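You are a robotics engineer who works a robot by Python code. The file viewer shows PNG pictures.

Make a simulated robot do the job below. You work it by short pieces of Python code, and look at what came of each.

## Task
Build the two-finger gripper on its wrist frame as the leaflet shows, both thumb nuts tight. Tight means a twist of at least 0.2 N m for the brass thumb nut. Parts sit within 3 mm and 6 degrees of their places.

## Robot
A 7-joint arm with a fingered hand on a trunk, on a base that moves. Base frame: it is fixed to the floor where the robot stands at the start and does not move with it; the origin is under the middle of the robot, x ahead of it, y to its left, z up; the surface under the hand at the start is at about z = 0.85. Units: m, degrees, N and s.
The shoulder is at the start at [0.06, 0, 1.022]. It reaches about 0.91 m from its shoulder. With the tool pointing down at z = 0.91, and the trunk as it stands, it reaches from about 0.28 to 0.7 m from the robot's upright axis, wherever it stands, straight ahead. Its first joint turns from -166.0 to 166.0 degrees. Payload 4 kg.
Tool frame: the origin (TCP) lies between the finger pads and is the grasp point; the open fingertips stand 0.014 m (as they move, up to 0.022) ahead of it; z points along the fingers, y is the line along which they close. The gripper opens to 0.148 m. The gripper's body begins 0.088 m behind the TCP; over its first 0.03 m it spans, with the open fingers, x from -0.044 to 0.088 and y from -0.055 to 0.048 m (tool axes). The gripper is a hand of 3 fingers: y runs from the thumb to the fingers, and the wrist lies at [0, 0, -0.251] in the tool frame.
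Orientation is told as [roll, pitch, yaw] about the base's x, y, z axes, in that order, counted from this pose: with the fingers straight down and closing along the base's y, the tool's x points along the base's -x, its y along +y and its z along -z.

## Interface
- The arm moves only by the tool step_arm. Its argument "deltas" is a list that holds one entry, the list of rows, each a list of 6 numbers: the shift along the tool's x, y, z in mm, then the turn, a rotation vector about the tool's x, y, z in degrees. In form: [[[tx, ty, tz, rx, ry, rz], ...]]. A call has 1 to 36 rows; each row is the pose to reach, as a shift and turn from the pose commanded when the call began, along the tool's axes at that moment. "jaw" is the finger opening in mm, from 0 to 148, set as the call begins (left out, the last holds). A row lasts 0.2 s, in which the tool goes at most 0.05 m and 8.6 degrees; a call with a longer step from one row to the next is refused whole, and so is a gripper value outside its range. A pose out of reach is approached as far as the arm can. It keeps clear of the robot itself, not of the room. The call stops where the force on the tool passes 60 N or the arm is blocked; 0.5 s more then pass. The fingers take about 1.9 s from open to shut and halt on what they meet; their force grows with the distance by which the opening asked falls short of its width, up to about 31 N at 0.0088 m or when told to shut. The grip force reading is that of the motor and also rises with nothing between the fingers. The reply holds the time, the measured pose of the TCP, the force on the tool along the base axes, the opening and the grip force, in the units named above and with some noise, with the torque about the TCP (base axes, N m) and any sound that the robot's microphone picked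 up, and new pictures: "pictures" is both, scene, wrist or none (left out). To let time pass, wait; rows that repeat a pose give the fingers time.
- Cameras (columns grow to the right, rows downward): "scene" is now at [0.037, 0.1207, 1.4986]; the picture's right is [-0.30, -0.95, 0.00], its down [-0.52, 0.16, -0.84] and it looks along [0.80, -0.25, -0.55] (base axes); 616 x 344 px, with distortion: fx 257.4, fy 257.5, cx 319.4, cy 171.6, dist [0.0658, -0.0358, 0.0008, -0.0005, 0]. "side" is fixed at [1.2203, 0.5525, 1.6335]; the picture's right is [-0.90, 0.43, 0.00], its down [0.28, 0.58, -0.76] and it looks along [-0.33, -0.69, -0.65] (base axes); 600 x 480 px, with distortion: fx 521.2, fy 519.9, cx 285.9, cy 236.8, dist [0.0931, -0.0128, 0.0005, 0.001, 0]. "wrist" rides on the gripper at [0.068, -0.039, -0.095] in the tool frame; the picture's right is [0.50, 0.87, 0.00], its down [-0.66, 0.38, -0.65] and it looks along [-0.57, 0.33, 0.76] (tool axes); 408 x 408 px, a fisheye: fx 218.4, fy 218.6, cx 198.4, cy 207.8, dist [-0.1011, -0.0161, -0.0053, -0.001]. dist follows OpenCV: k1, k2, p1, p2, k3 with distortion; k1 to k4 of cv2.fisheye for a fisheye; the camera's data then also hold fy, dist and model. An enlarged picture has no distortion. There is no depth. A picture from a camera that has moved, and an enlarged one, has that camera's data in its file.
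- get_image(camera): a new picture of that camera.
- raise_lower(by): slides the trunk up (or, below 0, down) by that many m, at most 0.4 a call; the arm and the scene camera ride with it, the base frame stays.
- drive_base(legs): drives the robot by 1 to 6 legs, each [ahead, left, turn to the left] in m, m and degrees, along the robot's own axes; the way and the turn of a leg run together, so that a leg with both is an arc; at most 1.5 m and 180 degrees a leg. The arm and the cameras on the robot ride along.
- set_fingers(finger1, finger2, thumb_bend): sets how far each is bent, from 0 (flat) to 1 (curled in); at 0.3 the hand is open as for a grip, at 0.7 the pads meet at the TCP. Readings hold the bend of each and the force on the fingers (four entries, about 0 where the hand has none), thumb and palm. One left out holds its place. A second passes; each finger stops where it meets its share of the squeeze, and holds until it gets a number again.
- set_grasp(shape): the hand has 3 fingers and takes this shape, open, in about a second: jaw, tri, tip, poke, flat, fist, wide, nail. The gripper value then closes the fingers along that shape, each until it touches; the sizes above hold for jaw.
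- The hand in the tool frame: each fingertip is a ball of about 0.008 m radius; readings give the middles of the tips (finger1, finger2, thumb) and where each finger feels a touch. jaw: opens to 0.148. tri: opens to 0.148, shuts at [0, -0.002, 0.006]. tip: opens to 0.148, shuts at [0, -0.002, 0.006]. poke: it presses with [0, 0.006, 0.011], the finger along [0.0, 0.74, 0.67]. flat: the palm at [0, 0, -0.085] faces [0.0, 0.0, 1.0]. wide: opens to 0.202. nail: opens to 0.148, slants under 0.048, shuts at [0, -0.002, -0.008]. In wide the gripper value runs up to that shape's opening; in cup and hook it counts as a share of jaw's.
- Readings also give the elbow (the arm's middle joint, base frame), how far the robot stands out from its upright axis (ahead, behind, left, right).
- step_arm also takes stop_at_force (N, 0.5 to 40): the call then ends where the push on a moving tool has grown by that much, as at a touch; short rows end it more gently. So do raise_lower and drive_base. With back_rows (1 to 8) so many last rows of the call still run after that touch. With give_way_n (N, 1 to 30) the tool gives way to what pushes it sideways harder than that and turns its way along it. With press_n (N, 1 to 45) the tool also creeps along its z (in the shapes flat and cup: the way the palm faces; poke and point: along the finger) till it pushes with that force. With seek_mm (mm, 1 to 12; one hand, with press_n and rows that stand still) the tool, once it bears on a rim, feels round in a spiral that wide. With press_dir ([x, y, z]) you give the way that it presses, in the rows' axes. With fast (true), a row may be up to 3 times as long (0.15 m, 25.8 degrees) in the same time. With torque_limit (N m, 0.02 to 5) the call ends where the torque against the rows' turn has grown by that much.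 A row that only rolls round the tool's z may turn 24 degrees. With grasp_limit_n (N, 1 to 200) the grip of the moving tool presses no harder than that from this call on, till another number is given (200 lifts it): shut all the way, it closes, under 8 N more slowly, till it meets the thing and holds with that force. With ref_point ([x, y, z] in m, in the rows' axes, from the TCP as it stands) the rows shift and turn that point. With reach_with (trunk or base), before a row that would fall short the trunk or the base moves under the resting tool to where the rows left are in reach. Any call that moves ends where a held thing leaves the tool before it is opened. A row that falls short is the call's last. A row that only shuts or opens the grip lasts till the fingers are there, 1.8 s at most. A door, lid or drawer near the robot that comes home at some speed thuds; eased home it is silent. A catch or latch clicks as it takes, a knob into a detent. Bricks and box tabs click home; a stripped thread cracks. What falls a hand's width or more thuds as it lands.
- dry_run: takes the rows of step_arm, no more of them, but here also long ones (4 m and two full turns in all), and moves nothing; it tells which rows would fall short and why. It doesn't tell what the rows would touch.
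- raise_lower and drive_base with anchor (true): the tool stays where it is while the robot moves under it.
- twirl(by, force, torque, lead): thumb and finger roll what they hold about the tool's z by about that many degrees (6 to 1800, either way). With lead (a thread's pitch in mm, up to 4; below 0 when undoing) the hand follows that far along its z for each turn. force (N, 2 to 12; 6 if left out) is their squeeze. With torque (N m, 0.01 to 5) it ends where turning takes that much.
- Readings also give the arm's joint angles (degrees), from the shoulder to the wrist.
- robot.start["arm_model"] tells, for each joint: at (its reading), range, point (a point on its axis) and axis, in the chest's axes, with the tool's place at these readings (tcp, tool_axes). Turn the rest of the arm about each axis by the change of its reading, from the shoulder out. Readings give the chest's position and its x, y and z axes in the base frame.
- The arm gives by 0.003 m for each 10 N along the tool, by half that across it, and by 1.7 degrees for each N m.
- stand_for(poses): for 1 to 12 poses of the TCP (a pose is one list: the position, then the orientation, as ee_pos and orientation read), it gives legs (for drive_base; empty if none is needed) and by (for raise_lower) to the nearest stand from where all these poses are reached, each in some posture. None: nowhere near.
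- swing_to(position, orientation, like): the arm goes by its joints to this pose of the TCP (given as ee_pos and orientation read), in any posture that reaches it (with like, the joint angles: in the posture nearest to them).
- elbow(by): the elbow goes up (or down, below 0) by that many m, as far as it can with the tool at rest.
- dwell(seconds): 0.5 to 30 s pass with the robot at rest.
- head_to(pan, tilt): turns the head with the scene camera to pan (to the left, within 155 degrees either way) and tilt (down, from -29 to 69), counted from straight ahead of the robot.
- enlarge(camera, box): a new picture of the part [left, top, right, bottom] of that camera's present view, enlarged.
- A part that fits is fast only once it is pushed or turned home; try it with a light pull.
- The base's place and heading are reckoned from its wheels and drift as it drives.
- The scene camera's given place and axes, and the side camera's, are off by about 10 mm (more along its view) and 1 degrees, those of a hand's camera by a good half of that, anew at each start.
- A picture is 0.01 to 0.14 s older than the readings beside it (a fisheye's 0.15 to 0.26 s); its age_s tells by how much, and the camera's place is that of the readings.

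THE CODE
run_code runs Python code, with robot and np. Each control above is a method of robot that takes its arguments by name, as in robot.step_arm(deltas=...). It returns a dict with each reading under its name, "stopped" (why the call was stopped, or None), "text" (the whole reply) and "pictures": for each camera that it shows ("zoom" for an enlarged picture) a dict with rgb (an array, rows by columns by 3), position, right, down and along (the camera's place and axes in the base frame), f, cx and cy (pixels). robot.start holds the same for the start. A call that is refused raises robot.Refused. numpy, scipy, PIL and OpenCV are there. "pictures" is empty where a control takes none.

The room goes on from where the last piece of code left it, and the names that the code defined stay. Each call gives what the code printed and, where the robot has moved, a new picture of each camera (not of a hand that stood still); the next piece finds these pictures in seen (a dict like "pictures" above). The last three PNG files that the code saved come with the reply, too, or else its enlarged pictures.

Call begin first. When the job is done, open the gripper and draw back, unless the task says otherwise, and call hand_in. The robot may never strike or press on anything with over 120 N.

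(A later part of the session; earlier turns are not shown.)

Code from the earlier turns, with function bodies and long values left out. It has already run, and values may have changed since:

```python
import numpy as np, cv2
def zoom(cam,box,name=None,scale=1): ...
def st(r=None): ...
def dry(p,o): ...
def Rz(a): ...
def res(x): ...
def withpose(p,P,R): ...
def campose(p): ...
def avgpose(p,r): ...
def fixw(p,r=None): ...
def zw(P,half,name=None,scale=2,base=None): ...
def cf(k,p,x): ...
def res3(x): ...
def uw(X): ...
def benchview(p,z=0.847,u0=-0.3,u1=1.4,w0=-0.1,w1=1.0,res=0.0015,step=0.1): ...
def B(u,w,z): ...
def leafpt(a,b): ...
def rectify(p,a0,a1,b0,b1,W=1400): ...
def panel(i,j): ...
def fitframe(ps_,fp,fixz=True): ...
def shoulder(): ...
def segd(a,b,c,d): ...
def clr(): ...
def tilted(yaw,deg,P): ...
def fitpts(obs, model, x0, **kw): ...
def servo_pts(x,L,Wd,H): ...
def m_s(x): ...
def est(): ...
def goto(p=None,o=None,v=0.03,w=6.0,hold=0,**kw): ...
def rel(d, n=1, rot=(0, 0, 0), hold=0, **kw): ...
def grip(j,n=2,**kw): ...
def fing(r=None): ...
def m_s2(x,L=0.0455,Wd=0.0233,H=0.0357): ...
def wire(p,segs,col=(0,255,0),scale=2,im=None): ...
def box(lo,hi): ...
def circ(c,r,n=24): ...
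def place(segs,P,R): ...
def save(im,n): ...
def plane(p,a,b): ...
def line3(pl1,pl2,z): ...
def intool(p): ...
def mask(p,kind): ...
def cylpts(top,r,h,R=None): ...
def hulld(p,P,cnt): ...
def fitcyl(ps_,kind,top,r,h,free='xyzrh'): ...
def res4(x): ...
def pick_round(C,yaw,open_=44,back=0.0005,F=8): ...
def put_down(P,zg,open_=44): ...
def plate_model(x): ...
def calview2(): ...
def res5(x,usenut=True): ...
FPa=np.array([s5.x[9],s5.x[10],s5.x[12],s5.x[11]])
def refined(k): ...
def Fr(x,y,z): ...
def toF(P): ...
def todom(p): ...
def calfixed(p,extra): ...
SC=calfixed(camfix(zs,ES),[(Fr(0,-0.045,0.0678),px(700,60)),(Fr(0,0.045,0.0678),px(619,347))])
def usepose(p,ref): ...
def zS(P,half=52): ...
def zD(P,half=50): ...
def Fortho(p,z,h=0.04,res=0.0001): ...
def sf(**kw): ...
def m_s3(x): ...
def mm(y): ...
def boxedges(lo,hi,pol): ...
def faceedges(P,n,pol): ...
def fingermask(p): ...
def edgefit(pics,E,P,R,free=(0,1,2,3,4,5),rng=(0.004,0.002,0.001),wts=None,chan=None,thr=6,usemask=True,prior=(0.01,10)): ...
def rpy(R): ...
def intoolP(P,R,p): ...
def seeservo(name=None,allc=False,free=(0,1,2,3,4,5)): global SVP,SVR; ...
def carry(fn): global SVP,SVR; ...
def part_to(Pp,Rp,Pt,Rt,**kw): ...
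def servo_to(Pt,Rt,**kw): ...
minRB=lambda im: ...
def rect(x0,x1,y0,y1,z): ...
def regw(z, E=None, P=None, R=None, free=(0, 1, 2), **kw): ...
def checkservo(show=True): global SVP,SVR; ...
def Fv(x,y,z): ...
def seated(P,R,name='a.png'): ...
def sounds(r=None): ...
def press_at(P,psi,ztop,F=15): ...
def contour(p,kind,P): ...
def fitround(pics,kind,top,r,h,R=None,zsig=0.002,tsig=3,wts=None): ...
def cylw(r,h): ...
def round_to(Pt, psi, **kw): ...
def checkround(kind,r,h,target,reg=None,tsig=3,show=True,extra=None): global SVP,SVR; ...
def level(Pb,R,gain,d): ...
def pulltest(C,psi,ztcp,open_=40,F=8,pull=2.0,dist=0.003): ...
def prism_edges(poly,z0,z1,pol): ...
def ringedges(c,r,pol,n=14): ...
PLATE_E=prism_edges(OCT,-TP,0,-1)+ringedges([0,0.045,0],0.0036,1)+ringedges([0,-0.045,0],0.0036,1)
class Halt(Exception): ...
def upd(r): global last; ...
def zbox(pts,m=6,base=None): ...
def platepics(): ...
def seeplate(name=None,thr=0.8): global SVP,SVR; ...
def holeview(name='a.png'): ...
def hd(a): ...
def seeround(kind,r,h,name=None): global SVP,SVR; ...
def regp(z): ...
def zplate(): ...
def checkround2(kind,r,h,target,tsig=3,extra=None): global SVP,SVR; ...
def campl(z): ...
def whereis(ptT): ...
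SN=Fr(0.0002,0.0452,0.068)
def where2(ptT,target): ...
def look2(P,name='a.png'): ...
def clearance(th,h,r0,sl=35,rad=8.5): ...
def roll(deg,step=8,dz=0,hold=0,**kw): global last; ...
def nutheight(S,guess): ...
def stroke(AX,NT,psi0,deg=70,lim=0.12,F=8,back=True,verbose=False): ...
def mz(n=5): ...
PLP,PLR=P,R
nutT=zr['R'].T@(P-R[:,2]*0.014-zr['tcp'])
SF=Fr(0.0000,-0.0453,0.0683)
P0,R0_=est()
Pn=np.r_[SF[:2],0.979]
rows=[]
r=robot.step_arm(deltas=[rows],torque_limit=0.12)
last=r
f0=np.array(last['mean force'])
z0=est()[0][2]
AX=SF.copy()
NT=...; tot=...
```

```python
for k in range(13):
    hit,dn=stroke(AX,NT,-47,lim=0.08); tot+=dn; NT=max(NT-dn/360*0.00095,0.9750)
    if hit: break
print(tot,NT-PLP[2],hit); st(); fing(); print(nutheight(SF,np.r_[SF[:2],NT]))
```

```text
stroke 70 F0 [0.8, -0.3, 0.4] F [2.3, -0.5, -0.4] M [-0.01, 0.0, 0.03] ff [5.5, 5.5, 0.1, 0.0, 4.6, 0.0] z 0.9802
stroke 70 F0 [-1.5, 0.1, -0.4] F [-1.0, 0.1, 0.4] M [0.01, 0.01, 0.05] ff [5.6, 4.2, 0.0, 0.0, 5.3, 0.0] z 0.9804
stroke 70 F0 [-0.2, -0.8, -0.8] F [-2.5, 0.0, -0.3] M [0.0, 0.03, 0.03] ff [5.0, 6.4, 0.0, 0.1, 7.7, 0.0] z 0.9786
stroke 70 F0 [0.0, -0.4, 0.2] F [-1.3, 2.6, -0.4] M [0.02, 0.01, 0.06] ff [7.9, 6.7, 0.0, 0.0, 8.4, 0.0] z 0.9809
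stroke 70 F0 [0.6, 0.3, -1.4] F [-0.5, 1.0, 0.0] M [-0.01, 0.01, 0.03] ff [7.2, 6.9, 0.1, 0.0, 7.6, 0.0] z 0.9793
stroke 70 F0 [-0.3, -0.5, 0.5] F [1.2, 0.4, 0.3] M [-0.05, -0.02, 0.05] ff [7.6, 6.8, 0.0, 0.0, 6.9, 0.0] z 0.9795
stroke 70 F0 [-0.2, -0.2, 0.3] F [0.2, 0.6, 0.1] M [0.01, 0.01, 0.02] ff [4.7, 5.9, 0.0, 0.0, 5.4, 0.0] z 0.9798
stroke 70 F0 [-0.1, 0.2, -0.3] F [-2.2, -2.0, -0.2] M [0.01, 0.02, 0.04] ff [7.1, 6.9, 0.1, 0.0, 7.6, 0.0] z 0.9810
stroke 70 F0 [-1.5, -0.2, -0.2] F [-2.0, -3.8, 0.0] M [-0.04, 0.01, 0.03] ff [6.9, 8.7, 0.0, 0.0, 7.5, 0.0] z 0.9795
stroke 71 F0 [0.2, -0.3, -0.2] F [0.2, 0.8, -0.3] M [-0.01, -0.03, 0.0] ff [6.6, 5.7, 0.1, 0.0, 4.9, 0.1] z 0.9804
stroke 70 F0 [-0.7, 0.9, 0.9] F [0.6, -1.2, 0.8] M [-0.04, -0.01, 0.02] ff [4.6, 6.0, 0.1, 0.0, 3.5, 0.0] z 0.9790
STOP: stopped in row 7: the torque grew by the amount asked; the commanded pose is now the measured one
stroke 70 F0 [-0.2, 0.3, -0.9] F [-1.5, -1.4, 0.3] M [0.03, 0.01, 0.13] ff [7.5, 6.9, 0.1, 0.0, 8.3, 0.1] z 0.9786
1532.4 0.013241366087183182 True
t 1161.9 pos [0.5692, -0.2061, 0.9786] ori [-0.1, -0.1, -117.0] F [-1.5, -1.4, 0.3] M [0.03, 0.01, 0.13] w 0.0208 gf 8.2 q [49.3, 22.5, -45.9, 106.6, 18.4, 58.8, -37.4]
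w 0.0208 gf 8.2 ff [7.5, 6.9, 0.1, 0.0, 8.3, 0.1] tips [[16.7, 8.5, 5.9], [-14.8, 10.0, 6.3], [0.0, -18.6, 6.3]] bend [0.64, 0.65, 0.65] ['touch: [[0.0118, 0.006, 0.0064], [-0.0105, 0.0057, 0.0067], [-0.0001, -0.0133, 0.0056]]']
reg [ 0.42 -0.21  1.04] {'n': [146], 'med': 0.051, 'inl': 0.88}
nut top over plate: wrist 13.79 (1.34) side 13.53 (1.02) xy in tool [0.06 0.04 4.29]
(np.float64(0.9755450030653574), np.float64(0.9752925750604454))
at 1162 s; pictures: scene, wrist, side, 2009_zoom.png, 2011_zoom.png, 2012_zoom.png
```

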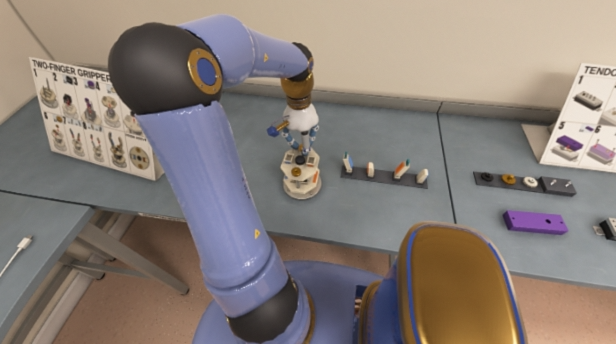

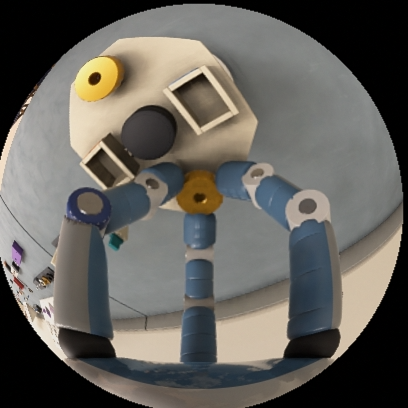

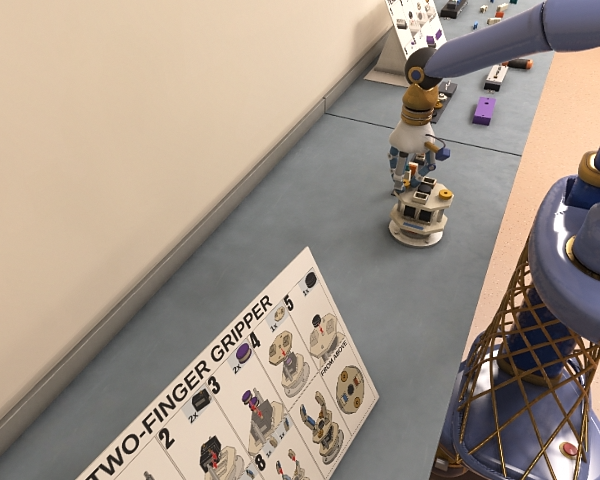

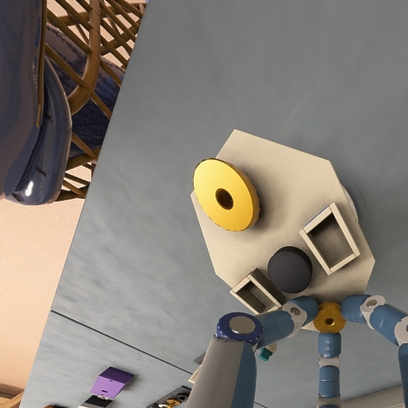

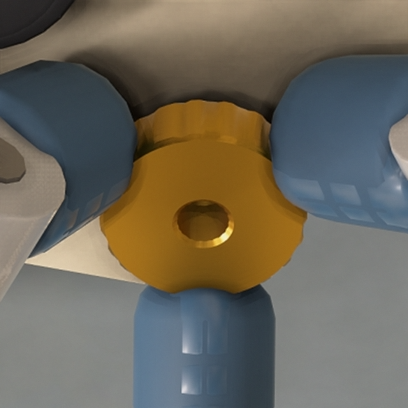

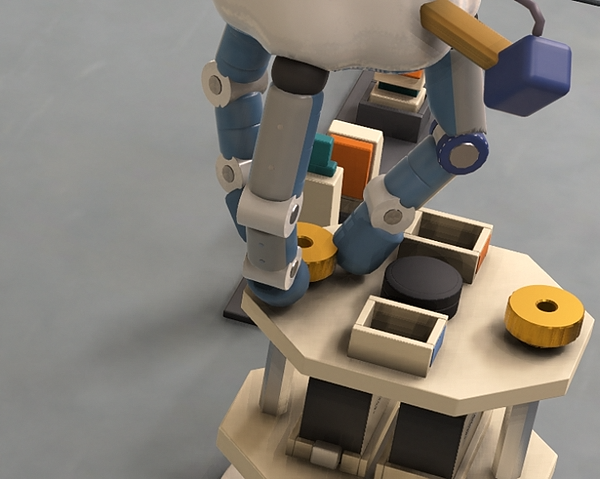

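```python
NT=0.9753
def tighten(S,psi0,target=0.31,nmax=10):
    grip(31.5,3)
    rel([0,0,0.005],2)
    goto([S[0],S[1],NT+0.008],[0,0,psi0],w=8)
    goto([S[0],S[1],NT+0.0034],[0,0,psi0],v=0.004,w=8,stop_at_force=3)
    print('bias',mz(5))
    grip(0,10,grasp_limit_n=22); fing()
    for k in range(nmax):
        r=roll(5,step=2.5,torque_limit=0.3); m=mz(4); print(last['orientation'],'Mz %.3f'%m,last['ft_force'],last['finger forces'])
        if m>target: break
    return m
m=tighten(SF,-62)
if m<0.31:
    roll(-3); m=tighten(SF,-62)
print(mz(8)); fing()
```

```text
bias 0.012
w 0.0206 gf 22.3 ff [19.4, 19.2, 0.0, 0.1, 22.4, 0.0] tips [[16.7, 9.0, 5.5], [-15.3, 10.3, 5.2], [-0.1, -16.5, 5.9]] bend [0.65, 0.65, 0.64] ['mean force: [-1.33, -1.29, 0.25]', 'touch: [[0.0122, 0.007, 0.0062], [-0.0109, 0.0076, 0.005], [0.0014, -0.0135, 0.0065]]']
[0.2, 0.1, -66.7] Mz 0.122 [-0.4, -0.2, 0.5] [20.4, 20.0, 0.0, 0.0, 21.7, 0.0]
[0.2, 0.1, -71.5] Mz 0.150 [-0.7, -0.1, -0.5] [19.6, 21.0, 0.0, 0.0, 21.8, 0.0]
[0.1, 0.1, -76.8] Mz 0.123 [-1.2, -0.4, 0.6] [19.9, 20.8, 0.0, 0.0, 22.1, 0.1]
[0.0, 0.2, -81.6] Mz 0.158 [-0.5, 0.8, 0.1] [21.2, 20.1, 0.1, 0.0, 22.4, 0.0]
[0.0, 0.2, -86.6] Mz 0.183 [-1.4, 0.7, -0.5] [20.8, 21.4, 0.0, 0.1, 22.5, 0.0]
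[0.1, 0.2, -91.5] Mz 0.198 [-0.7, 0.1, 0.5] [20.6, 21.4, 0.1, 0.0, 22.6, 0.1]
[0.0, 0.3, -96.5] Mz 0.188 [-1.0, 0.0, 0.1] [21.2, 21.0, 0.1, 0.0, 22.8, 0.0]
[-0.1, 0.3, -101.5] Mz 0.205 [-1.3, -0.3, 0.1] [21.3, 21.0, 0.0, 0.1, 23.3, 0.1]
[-0.2, 0.2, -106.3] Mz 0.232 [-2.4, 2.4, 0.3] [23.6, 18.9, 0.0, 0.1, 19.2, 0.0]
[0.1, 0.2, -111.8] Mz 0.080 [-5.8, -0.1, 0.0] [24.9, 21.8, 0.1, 0.1, 17.9, 0.0]
bias 0.01
w 0.0206 gf 21.8 ff [20.2, 19.3, 0.0, 0.1, 22.5, 0.0] tips [[15.0, 8.6, 5.2], [-16.2, 9.1, 6.2], [0.3, -18.1, 5.8]] bend [0.65, 0.65, 0.64] ['mean force: [-1.46, -0.05, 0.02]', 'touch: [[0.0116, 0.0059, 0.0063], [-0.0119, 0.0071, 0.0057], [0.0004, -0.0148, 0.0062]]']
[-0.1, 0.2, -66.9] Mz 0.095 [1.1, 0.1, -0.3] [21.0, 20.0, 0.0, 0.0, 21.9, 0.0]
[0.0, 0.0, -71.6] Mz 0.247 [-1.1, 1.1, -0.3] [21.5, 20.3, 0.0, 0.0, 23.4, 0.0]
[0.0, 0.0, -76.3] Mz 0.278 [-0.6, 1.1, 0.4] [21.2, 20.8, 0.1, 0.1, 23.6, 0.0]
[-0.2, 0.1, -81.5] Mz 0.290 [-0.9, 1.3, 0.0] [20.2, 20.3, 0.0, 0.0, 22.0, 0.0]
[-0.3, -0.2, -86.4] Mz 0.298 [0.1, 0.7, 0.0] [21.0, 20.7, 0.0, 0.0, 22.8, 0.0]
[0.0, 0.2, -91.7] Mz 0.273 [-0.5, 0.7, 0.2] [21.5, 20.4, 0.0, 0.0, 22.7, 0.1]
[-0.1, 0.0, -96.2] Mz 0.345 [1.7, -1.4, 0.5] [21.6, 21.6, 0.0, 0.0, 22.3, 0.0]
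0.34625
w 0.0205 gf 21.7 ff [21.5, 22.6, 0.0, 0.1, 22.2, 0.0] tips [[15.3, 8.1, 5.5], [-16.1, 8.4, 5.1], [0.0, -18.5, 6.1]] bend [0.65, 0.65, 0.64] ['mean force: [1.48, -1.85, -0.05]', 'touch: [[0.011, 0.0063, 0.0062], [-0.0119, 0.0055, 0.0047], [0.0008, -0.0138, 0.0063]]']
at 1219 s; pictures: scene, wrist, side
```

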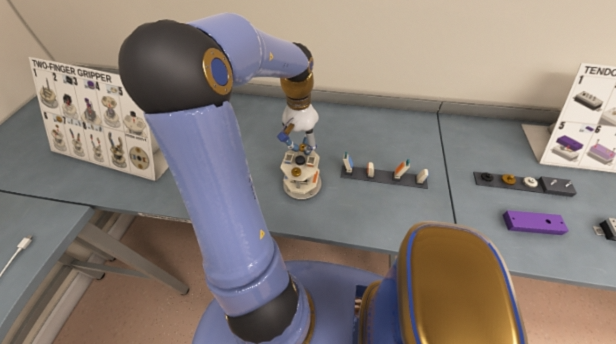

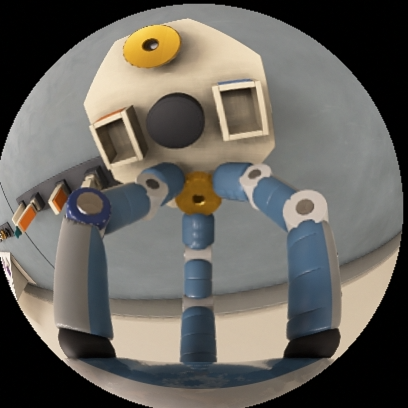

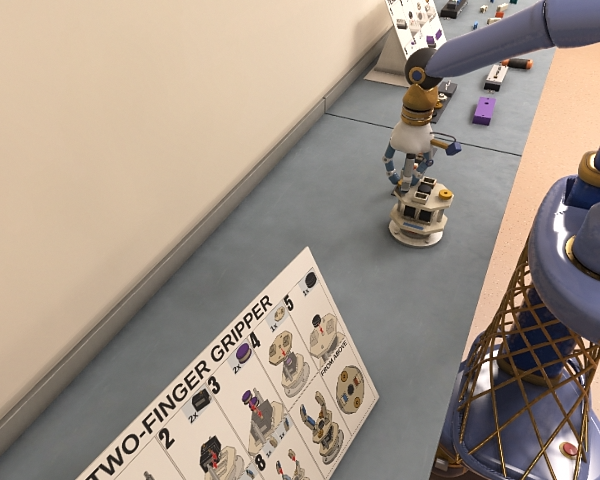

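```python
roll(-4); grip(31.5,3); fing(); rel([0,0,0.03],6)
print(nutheight(SF,np.r_[SF[:2],NT]))
goto([SN[0],SN[1],NT+0.034],[0,0,-125],w=8)
goto([SN[0],SN[1],NT+0.008],[0,0,-125],v=0.01,stop_at_force=3)
goto([SN[0],SN[1],NT+0.0034],[0,0,-125],v=0.004,stop_at_force=3)
print('bias',mz(5)); b0=zD(np.r_[SN[:2],NT],25)
grip(0,10,grasp_limit_n=22); fing()
for k in range(10):
    r=roll(3,step=1.5,torque_limit=0.3); m=mz(4); print(last['orientation'],'Mz %.3f'%m,last['ft_force'],last['finger forces'])
    if m>0.28: break
print(mz(8))
roll(-4); grip(31.5,3); fing(); rel([0,0,0.04],6); upd(robot.dwell(seconds=0.5))
a=zS(PLP,52); b=zD(PLP,50)
P,R,i=edgefit([a,b],PLATE_E,PLP,PLR); print((toF(P)*1000).round(2),rpy(Rz(-FPa[3])@R).round(2),i)
look2(PLP+[0,0,0.008])
```

```text
w 0.0328 gf 0.1 ff [0.0, 0.0, 0.0, 0.0, 0.0, 0.1] tips [[20.7, 12.0, 5.6], [-21.2, 11.5, 6.6], [-0.2, -23.6, 5.1]] bend [0.62, 0.62, 0.61] ['mean force: [0.11, 0.1, -0.25]']
reg [0.36 0.03 0.31] {'n': [194], 'med': 0.051, 'inl': 0.9}
nut top over plate: wrist 13.98 (1.87) side 13.19 (0.74) xy in tool [-1.09 -0.46 34.65]
(np.float64(0.9757400233365294), np.float64(0.9749467902438197))
bias -0.014000000000000002
w 0.0237 gf 15.3 ff [12.2, 13.9, 0.0, 0.0, 13.2, 0.0] tips [[13.9, 8.3, 5.0], [-17.0, 10.1, 6.2], [-0.2, -19.1, 4.8]] bend [0.66, 0.64, 0.63] ['mean force: [0.41, -0.32, 0.14]', 'touch: [[0.0099, 0.007, 0.0048], [-0.0137, 0.0074, 0.0061], [-0.0015, -0.0136, 0.0047]]']
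[-0.3, 0.2, -128.1] Mz -0.025 [0.1, -1.4, 0.8] [12.9, 13.8, 0.1, 0.0, 13.5, 0.1]
[-0.3, 0.3, -131.0] Mz 0.028 [1.7, -2.7, 0.0] [18.9, 19.6, 0.0, 0.1, 18.7, 0.0]
[-0.2, 0.1, -133.7] Mz 0.125 [2.1, -2.4, -0.3] [19.5, 19.3, 0.0, 0.0, 18.1, 0.0]
[0.0, 0.1, -136.8] Mz 0.215 [2.3, -1.3, -3.2] [19.5, 20.1, 0.0, 0.1, 18.1, 0.0]
[-0.4, 0.0, -139.5] Mz 0.285 [2.9, -2.0, -0.2] [19.9, 20.8, 0.0, 0.0, 18.2, 0.0]
0.30625
w 0.0319 gf 0.0 ff [0.1, 0.0, 0.1, 0.1, 0.0, 0.0] tips [[21.2, 12.1, 5.7], [-20.7, 12.8, 6.8], [-0.2, -22.7, 6.1]] bend [0.62, 0.61, 0.61] ['mean force: [0.48, -0.53, -0.71]']
[-0.12  0.31 62.75] [-0.02  0.39 -0.45] {'n': [157, 157], 'med': 0.109, 'inl': 0.76}
at 1248 s; pictures: scene, wrist, side, a.png
```

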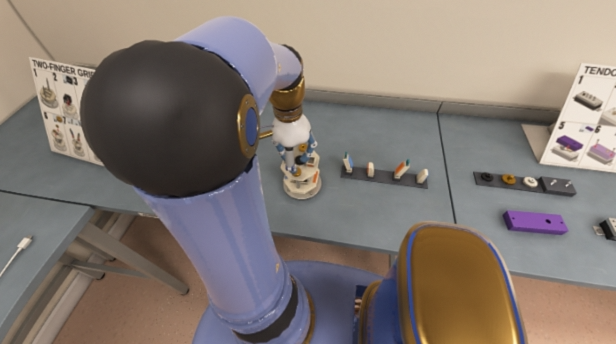

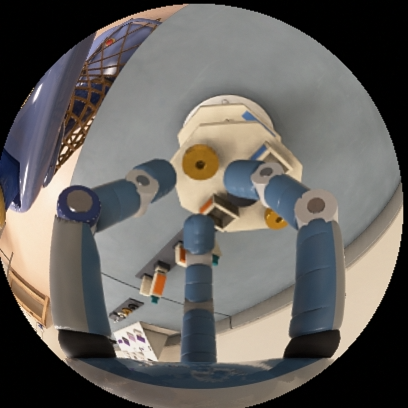

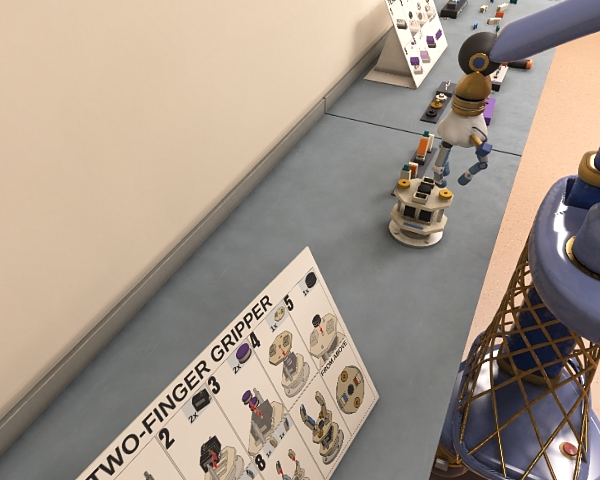

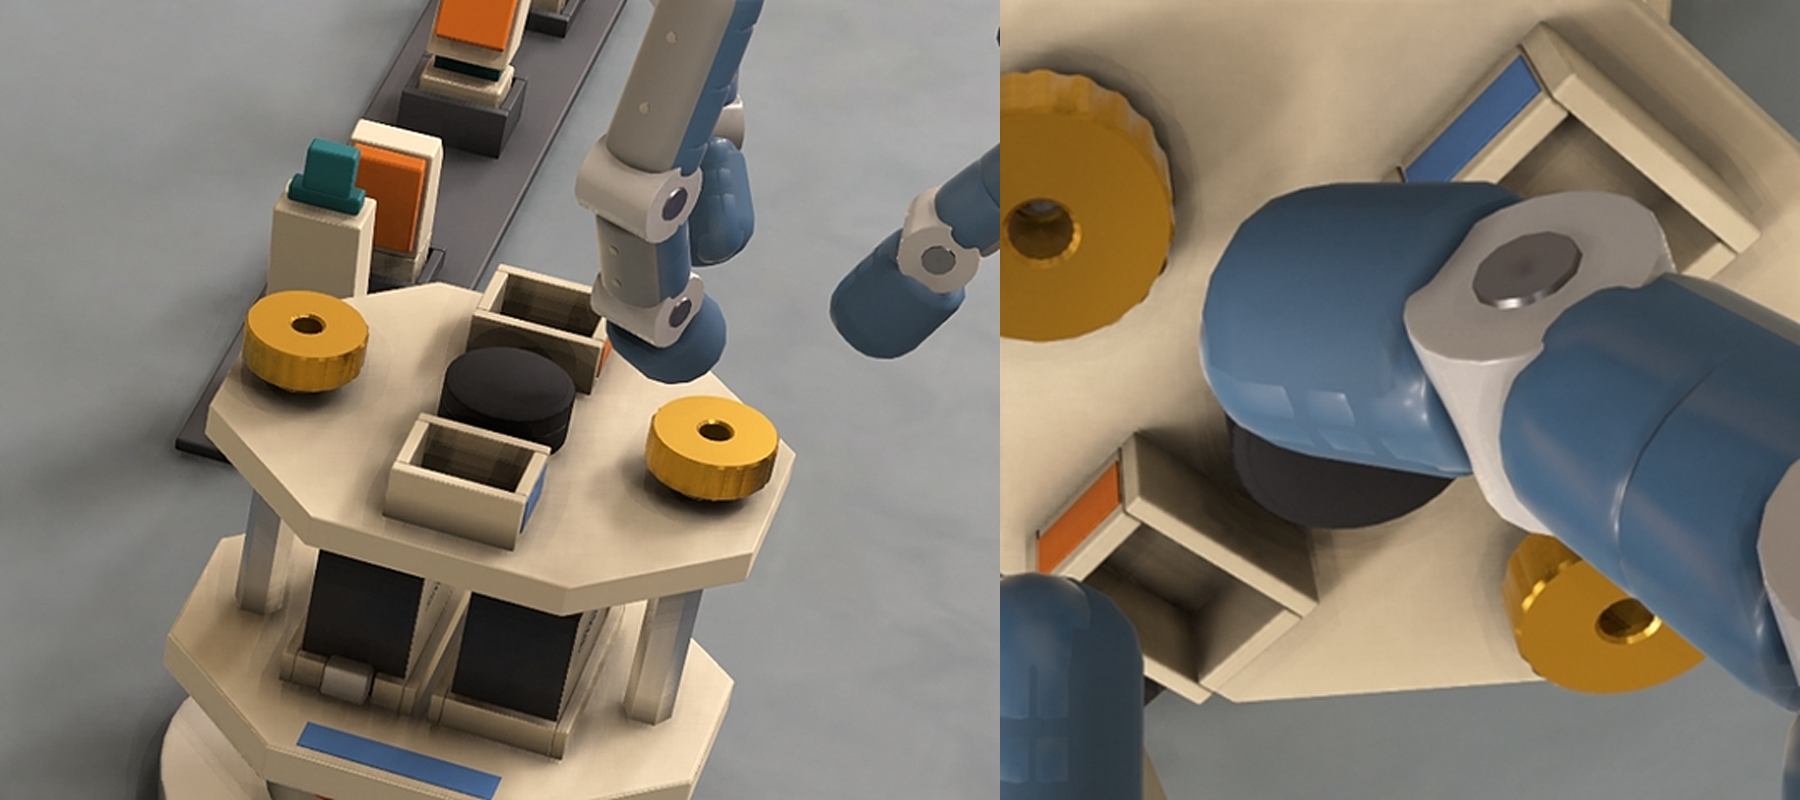

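```python
goto(B(0.30,0.50,1.06),[0,0,-85],w=8); upd(robot.set_grasp(shape='jaw')); st()
import os; print([f for f in os.listdir('.') if not f[0].isdigit()])
a=zS(B(0.07,0.535,0.89),55); save(cv2.resize(a['rgb'],None,fx=2.5,fy=2.5,interpolation=cv2.INTER_CUBIC),'a.png')
b=zoom('side',[250,330,390,480]); save(cv2.resize(b['rgb'],None,fx=2,fy=2,interpolation=cv2.INTER_CUBIC),'b.png')
```

```text
t 1251.1 pos [0.5469, -0.2063, 1.0596] ori [0.4, 0.1, -84.7] F [0.2, 0.0, 0.4] M [0.0, -0.01, 0.0] w 0.1402 gf 0.0 q [51.6, 12.4, -43.5, 101.5, 9.5, 69.5, -64.8]
['now.json', '.link', '.new', 'a.png', '.mark', 'c.png', '.shown', 'printed.txt', 'pics', 'b.png']
at 1251 s; pictures: scene, wrist, side, a.png, b.png
```

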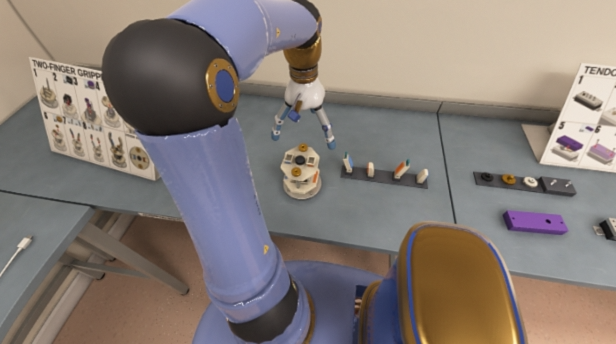

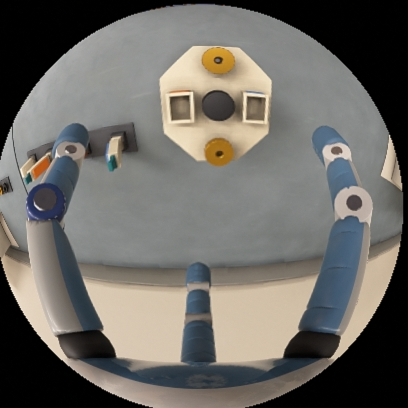

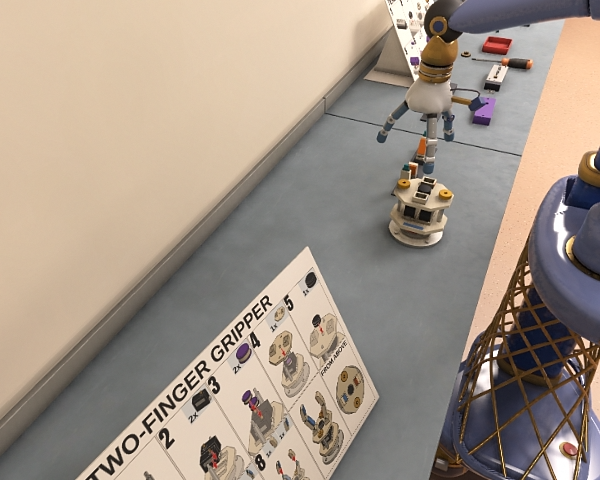

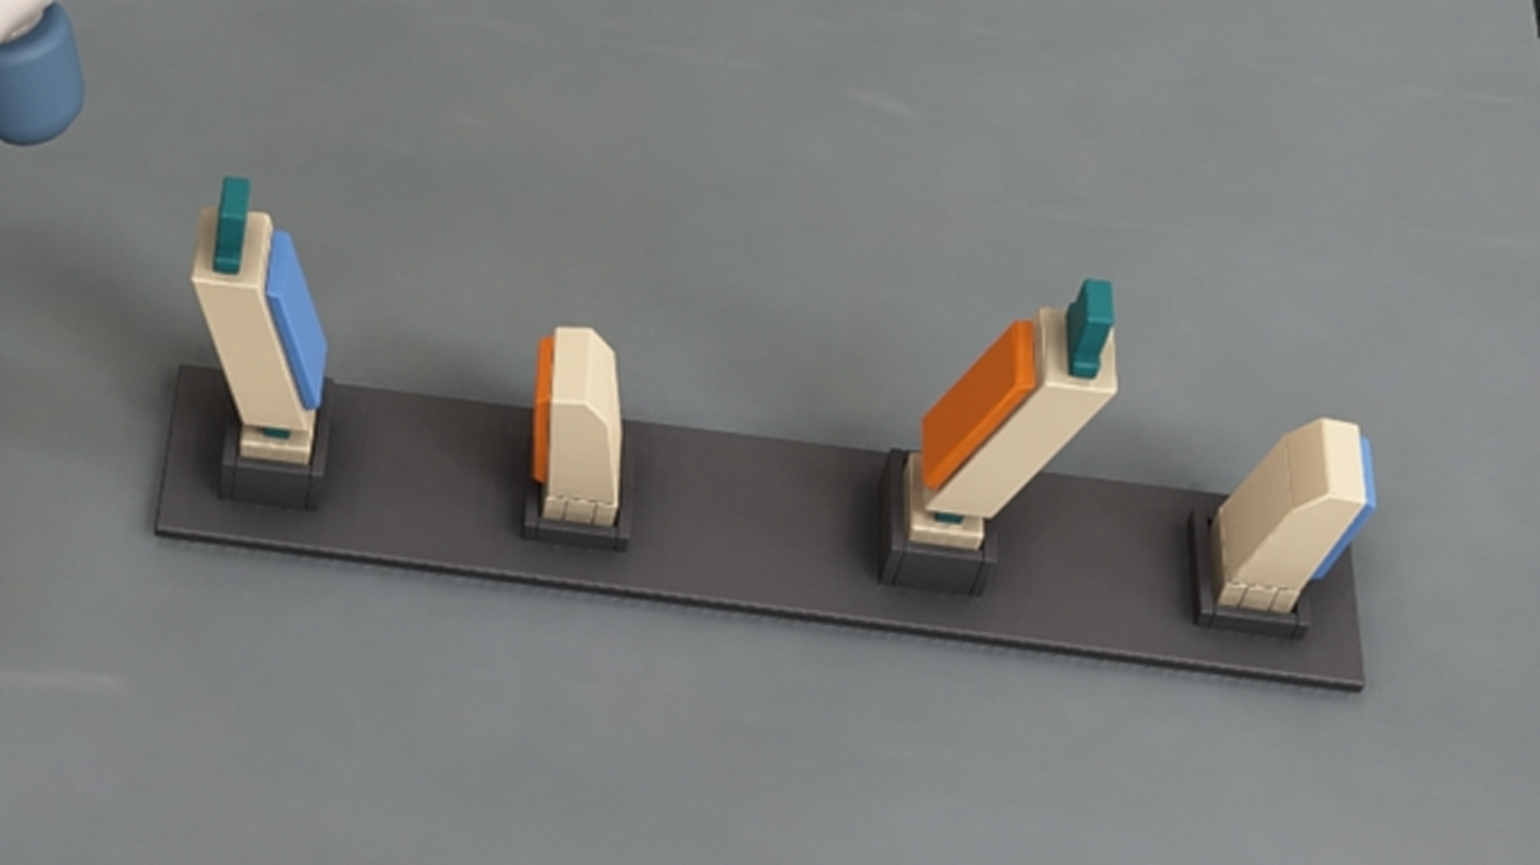

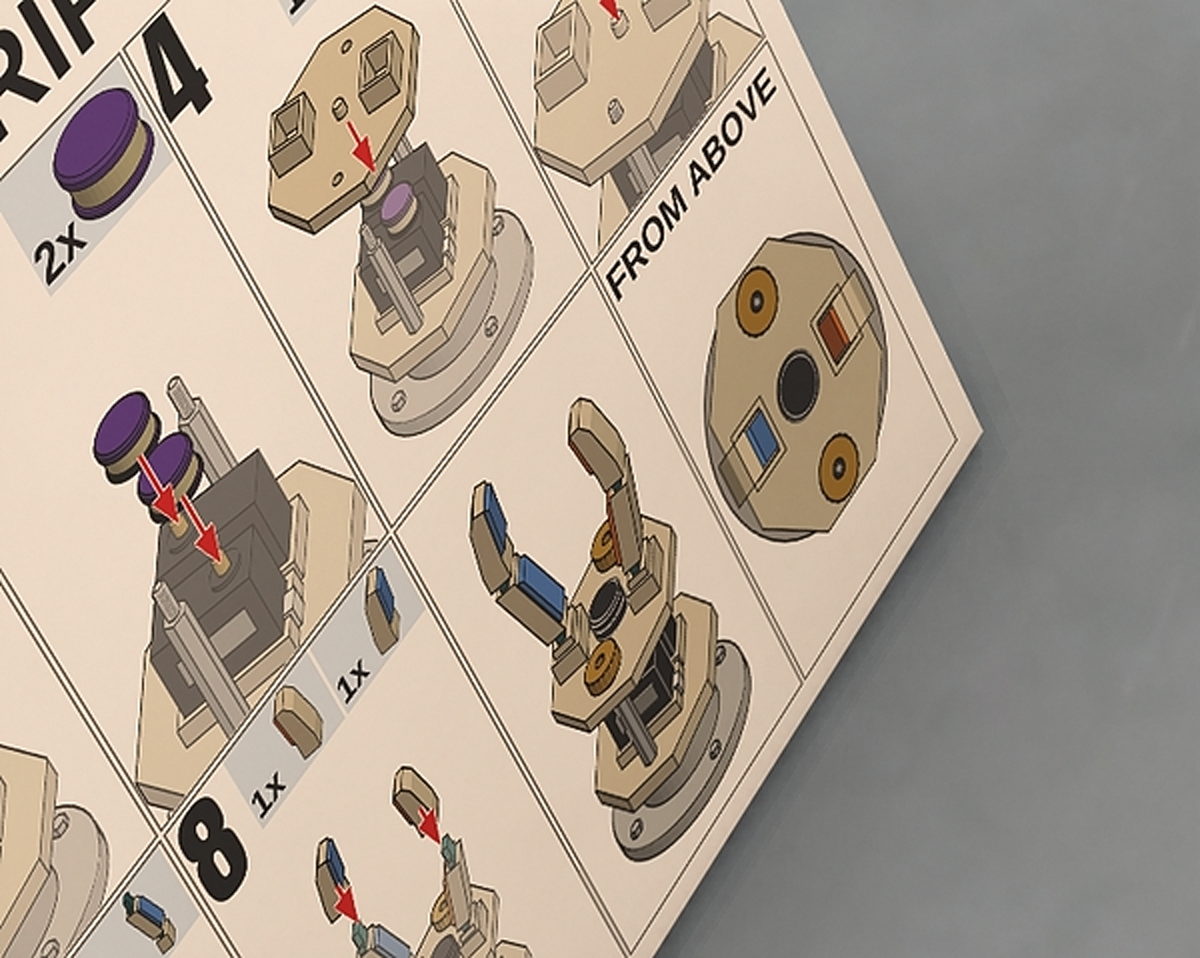

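```python
grip(60,6)
goto(B(0.20,0.535,1.06),[0,0,-40],w=8); st()
for u in (0.19,0.035,-0.04):
    print(u,dry(B(u,0.535,0.89),[0,0,7.75]))
print(robot.start['arm_model'])
```

```text
t 1255.9 pos [0.4878, -0.2965, 1.0594] ori [-0.2, 0.0, -40.0] F [-0.2, 0.1, 0.4] M [-0.02, -0.03, -0.01] w 0.0607 gf 0.1 q [72.3, 20.0, -38.2, 91.6, 12.6, 72.7, -124.0]
0.19 every row is in reach
fingertips at the last pose, as now bent (base frame): [[0.446, -0.286, 0.885], [0.511, -0.278, 0.885], [0.486, -0.339, 0.885]]
0.035 every row is in reach
fingertips at the last pose, as now bent (base frame): [[0.324, -0.382, 0.885], [0.39, -0.373, 0.885], [0.364, -0.434, 0.885]]
-0.04 every row is in reach
fingertips at the last pose, as now bent (base frame): [[0.265, -0.429, 0.885], [0.331, -0.42, 0.885], [0.305, -0.481, 0.885]]
{'at': [-15.14, -17.99, -48.81, 114.88, -13.76, 77.56, -119.22], 'range': [[-164.0, 164.0], [-84.0, 118.0], [-147.0, 147.0], [2.0, 147.0], [-164.0, 164.0], [-115.0, 115.0], [-172.0, 172.0]], 'point': [[0.06, 0.0, -0.1617], [0.06, 0.0, 0.0002], [0.0299, -0.0082, 0.0962], [-0.011, -0.0477, 0.3278], [0.0796, -0.1084, 0.3401], [0.267, -0.2132, 0.2926], [0.267, -0.2132, 0.2226]], 'axis': [[0.0, 0.0, -1.0], [-0.2611, 0.9653, 0.0], [-0.298, -0.0807, 0.9511], [0.519, 0.8226, 0.2324], [0.8522, -0.4767, -0.2158], [0.4882, 0.8727, 0.0001], [-0.0002, 0.0003, -1.0]], 'slides': [False, False, False, False, False, False, False], 'tcp': [0.267, -0.2131, 0.0419], 'tool_axes': [[-1.0, 0.0001, 0.0002], [0.0001, 1.0, 0.0003], [-0.0002, 0.0003, -1.0]]}
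at 1256 s; pictures: scene, wrist, side
```

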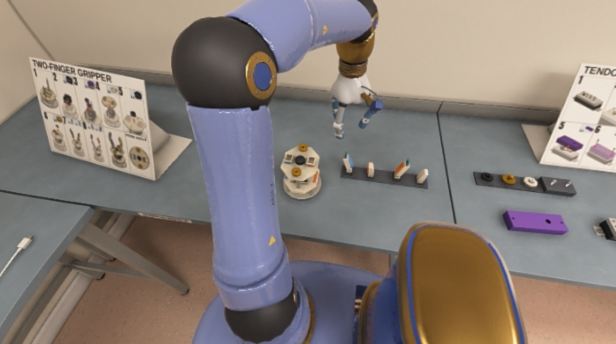

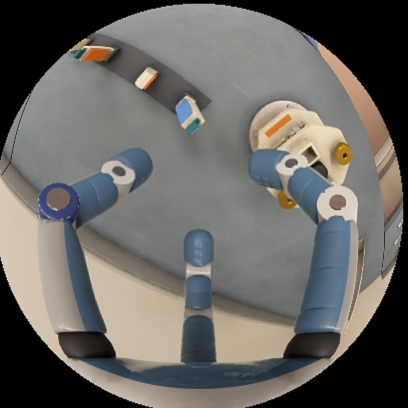

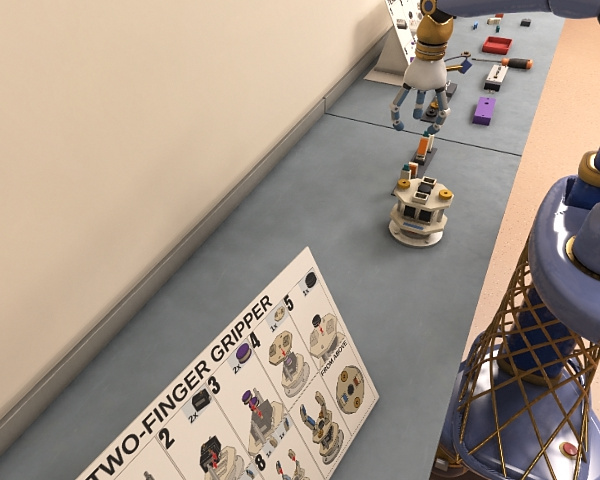

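```python
psi=FPa[3]-150
V={}
def boxpts(C,dx,dy,z0,z1): return np.array([C+Fv(sx*dx,sy*dy,0)+[0,0,z-C[2]] for sx in (-1,1) for sy in (-1,1) for z in (z0,z1)])
LB0=B(0.182,0.535,0.853); LO0=B(0.025,0.535,0.853)
goto(B(0.19,0.55,1.06),[0,0,psi],w=8,jaw=80)
goto(B(0.10,0.56,0.975),[0,0,psi],w=8,stop_at_force=3); upd(robot.dwell(seconds=0.5)); st()
V['b1']=zbox(boxpts(LB0,0.022,0.018,0.853,0.935),m=3); V['o1']=zbox(boxpts(LO0,0.022,0.018,0.853,0.935),m=3)
goto(B(0.02,0.56,0.965),[0,0,psi],w=8,stop_at_force=3); upd(robot.dwell(seconds=0.5)); st()
V['o2']=zbox(boxpts(LO0,0.022,0.018,0.853,0.935),m=3)
V['bs']=zS(LB0+[0,0,0.04],30); V['os']=zS(LO0+[0,0,0.04],30)
for k,n in (('b1','a'),('o1','b'),('o2','c')): save(cv2.resize(V[k]['rgb'],None,fx=2.5,fy=2.5,interpolation=cv2.INTER_CUBIC),n+'.png')
```

```text
t 1264.4 pos [0.4261, -0.3782, 0.9738] ori [0.2, 0.0, -112.2] F [-0.8, -0.9, -0.3] M [0.01, 0.0, 0.0] w 0.0794 gf 0.0 q [80.4, 38.3, -48.8, 87.1, 30.3, 68.3, -73.7]
t 1268.5 pos [0.3626, -0.4265, 0.9645] ori [0.2, 0.0, -112.2] F [-0.3, -1.2, 0.3] M [-0.03, -0.01, 0.0] w 0.0794 gf 0.0 q [93.2, 44.1, -46.1, 77.6, 32.1, 71.4, -80.5]
at 1268 s; pictures: scene, wrist, side, a.png, b.png, c.png
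```

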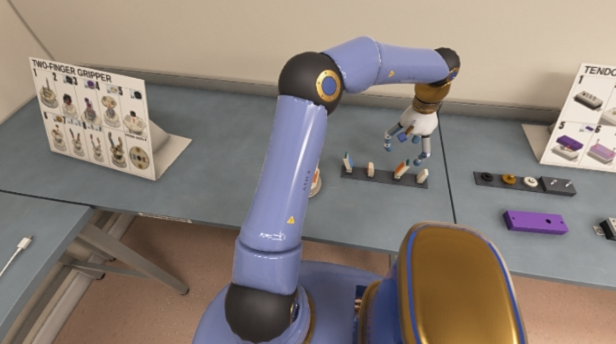

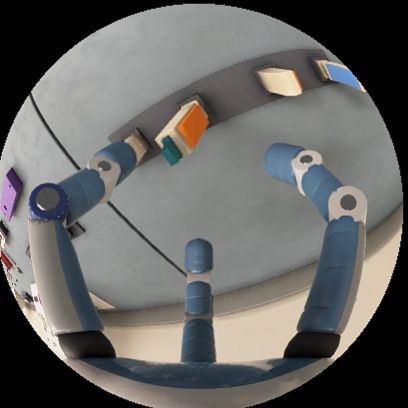

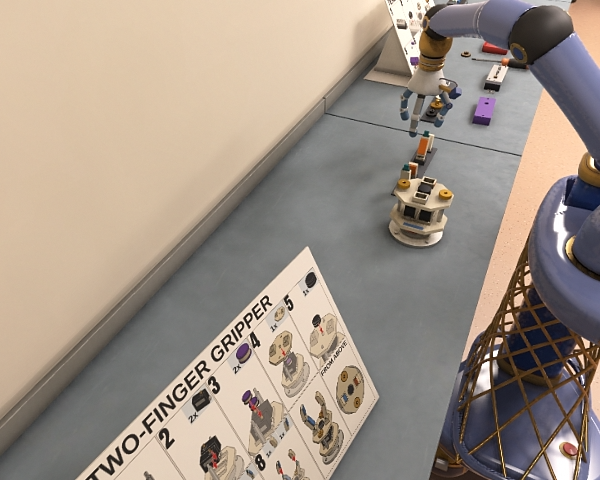

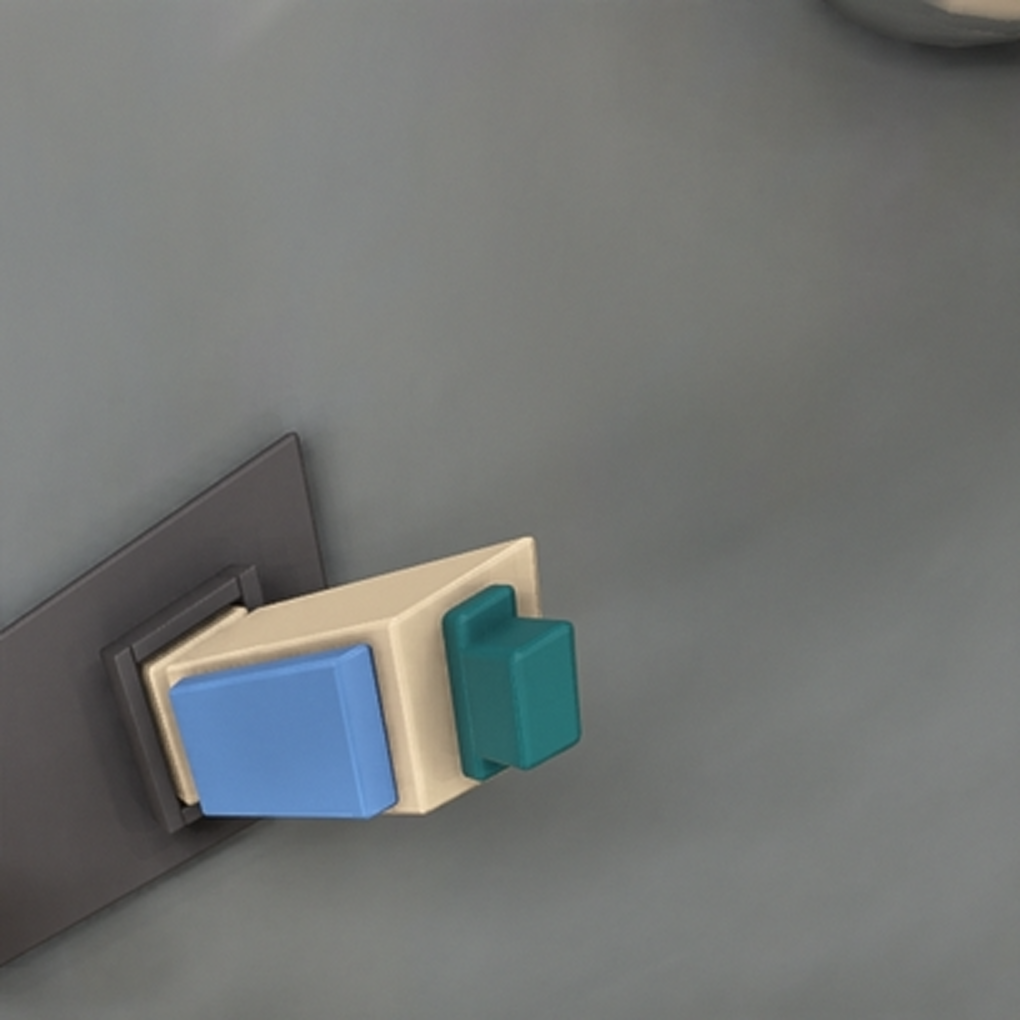

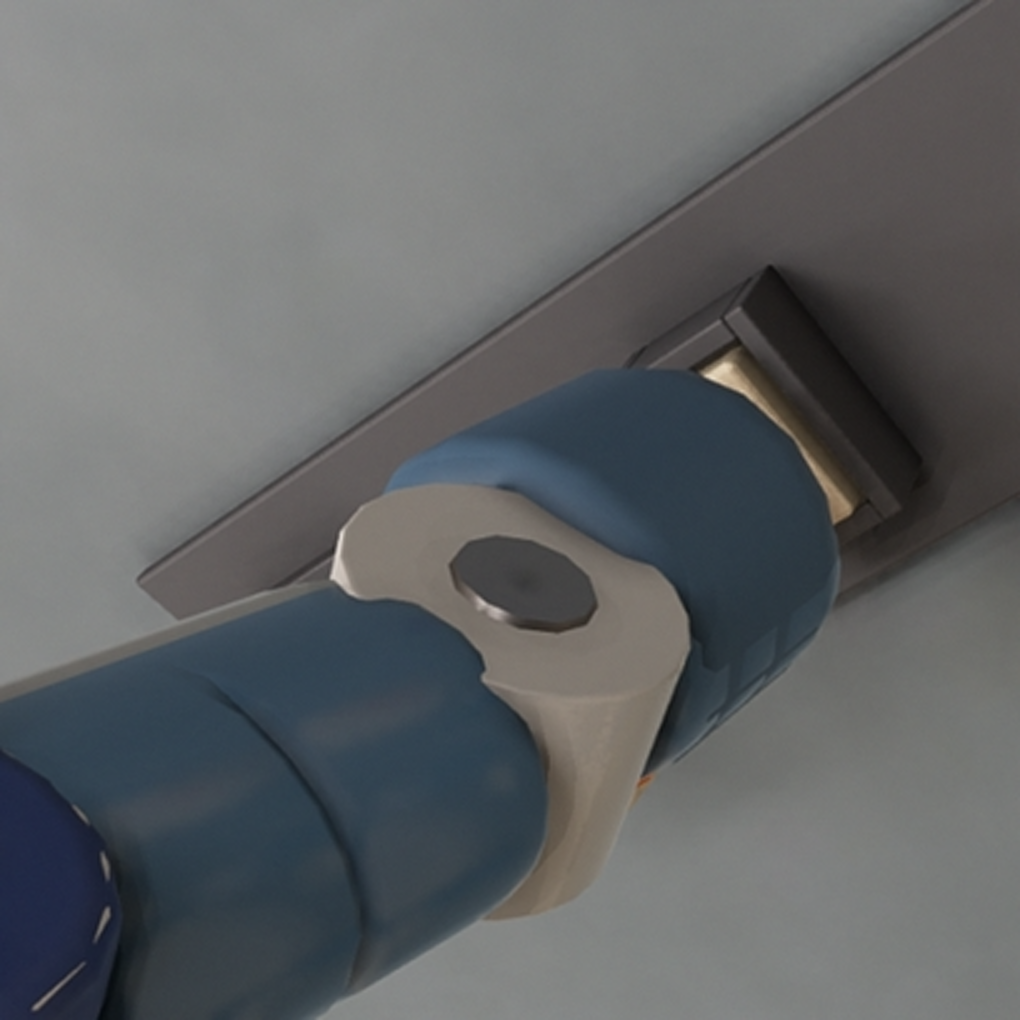

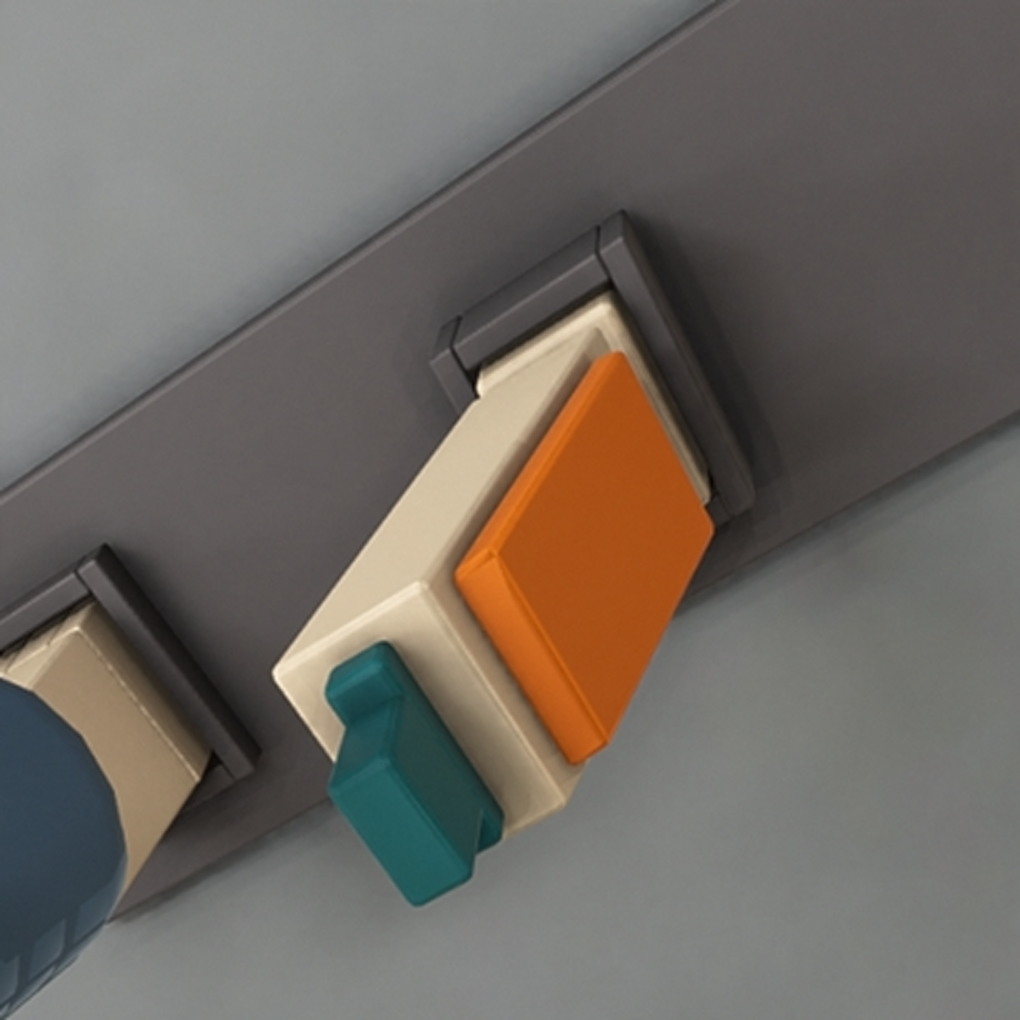

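```python
V['bs']=zoom('scene',[320,135,376,191]); V['bs']=usepose(V['bs'],SC)
V['os']=usepose(zoom('scene',[373,142,429,198]),SC)
print(V['bs']['rgb'].shape)
for k,n in (('bs','a'),('os','b')): save(cv2.resize(V[k]['rgb'],None,fx=3,fy=3,interpolation=cv2.INTER_CUBIC),n+'.png')
V['od']=zD(LO0+[0,0,0.04],30); save(cv2.resize(V['od']['rgb'],None,fx=2,fy=2,interpolation=cv2.INTER_CUBIC),'c.png')
```

```text
(346, 616, 3)
at 1268 s; pictures: a.png, b.png, c.png
```

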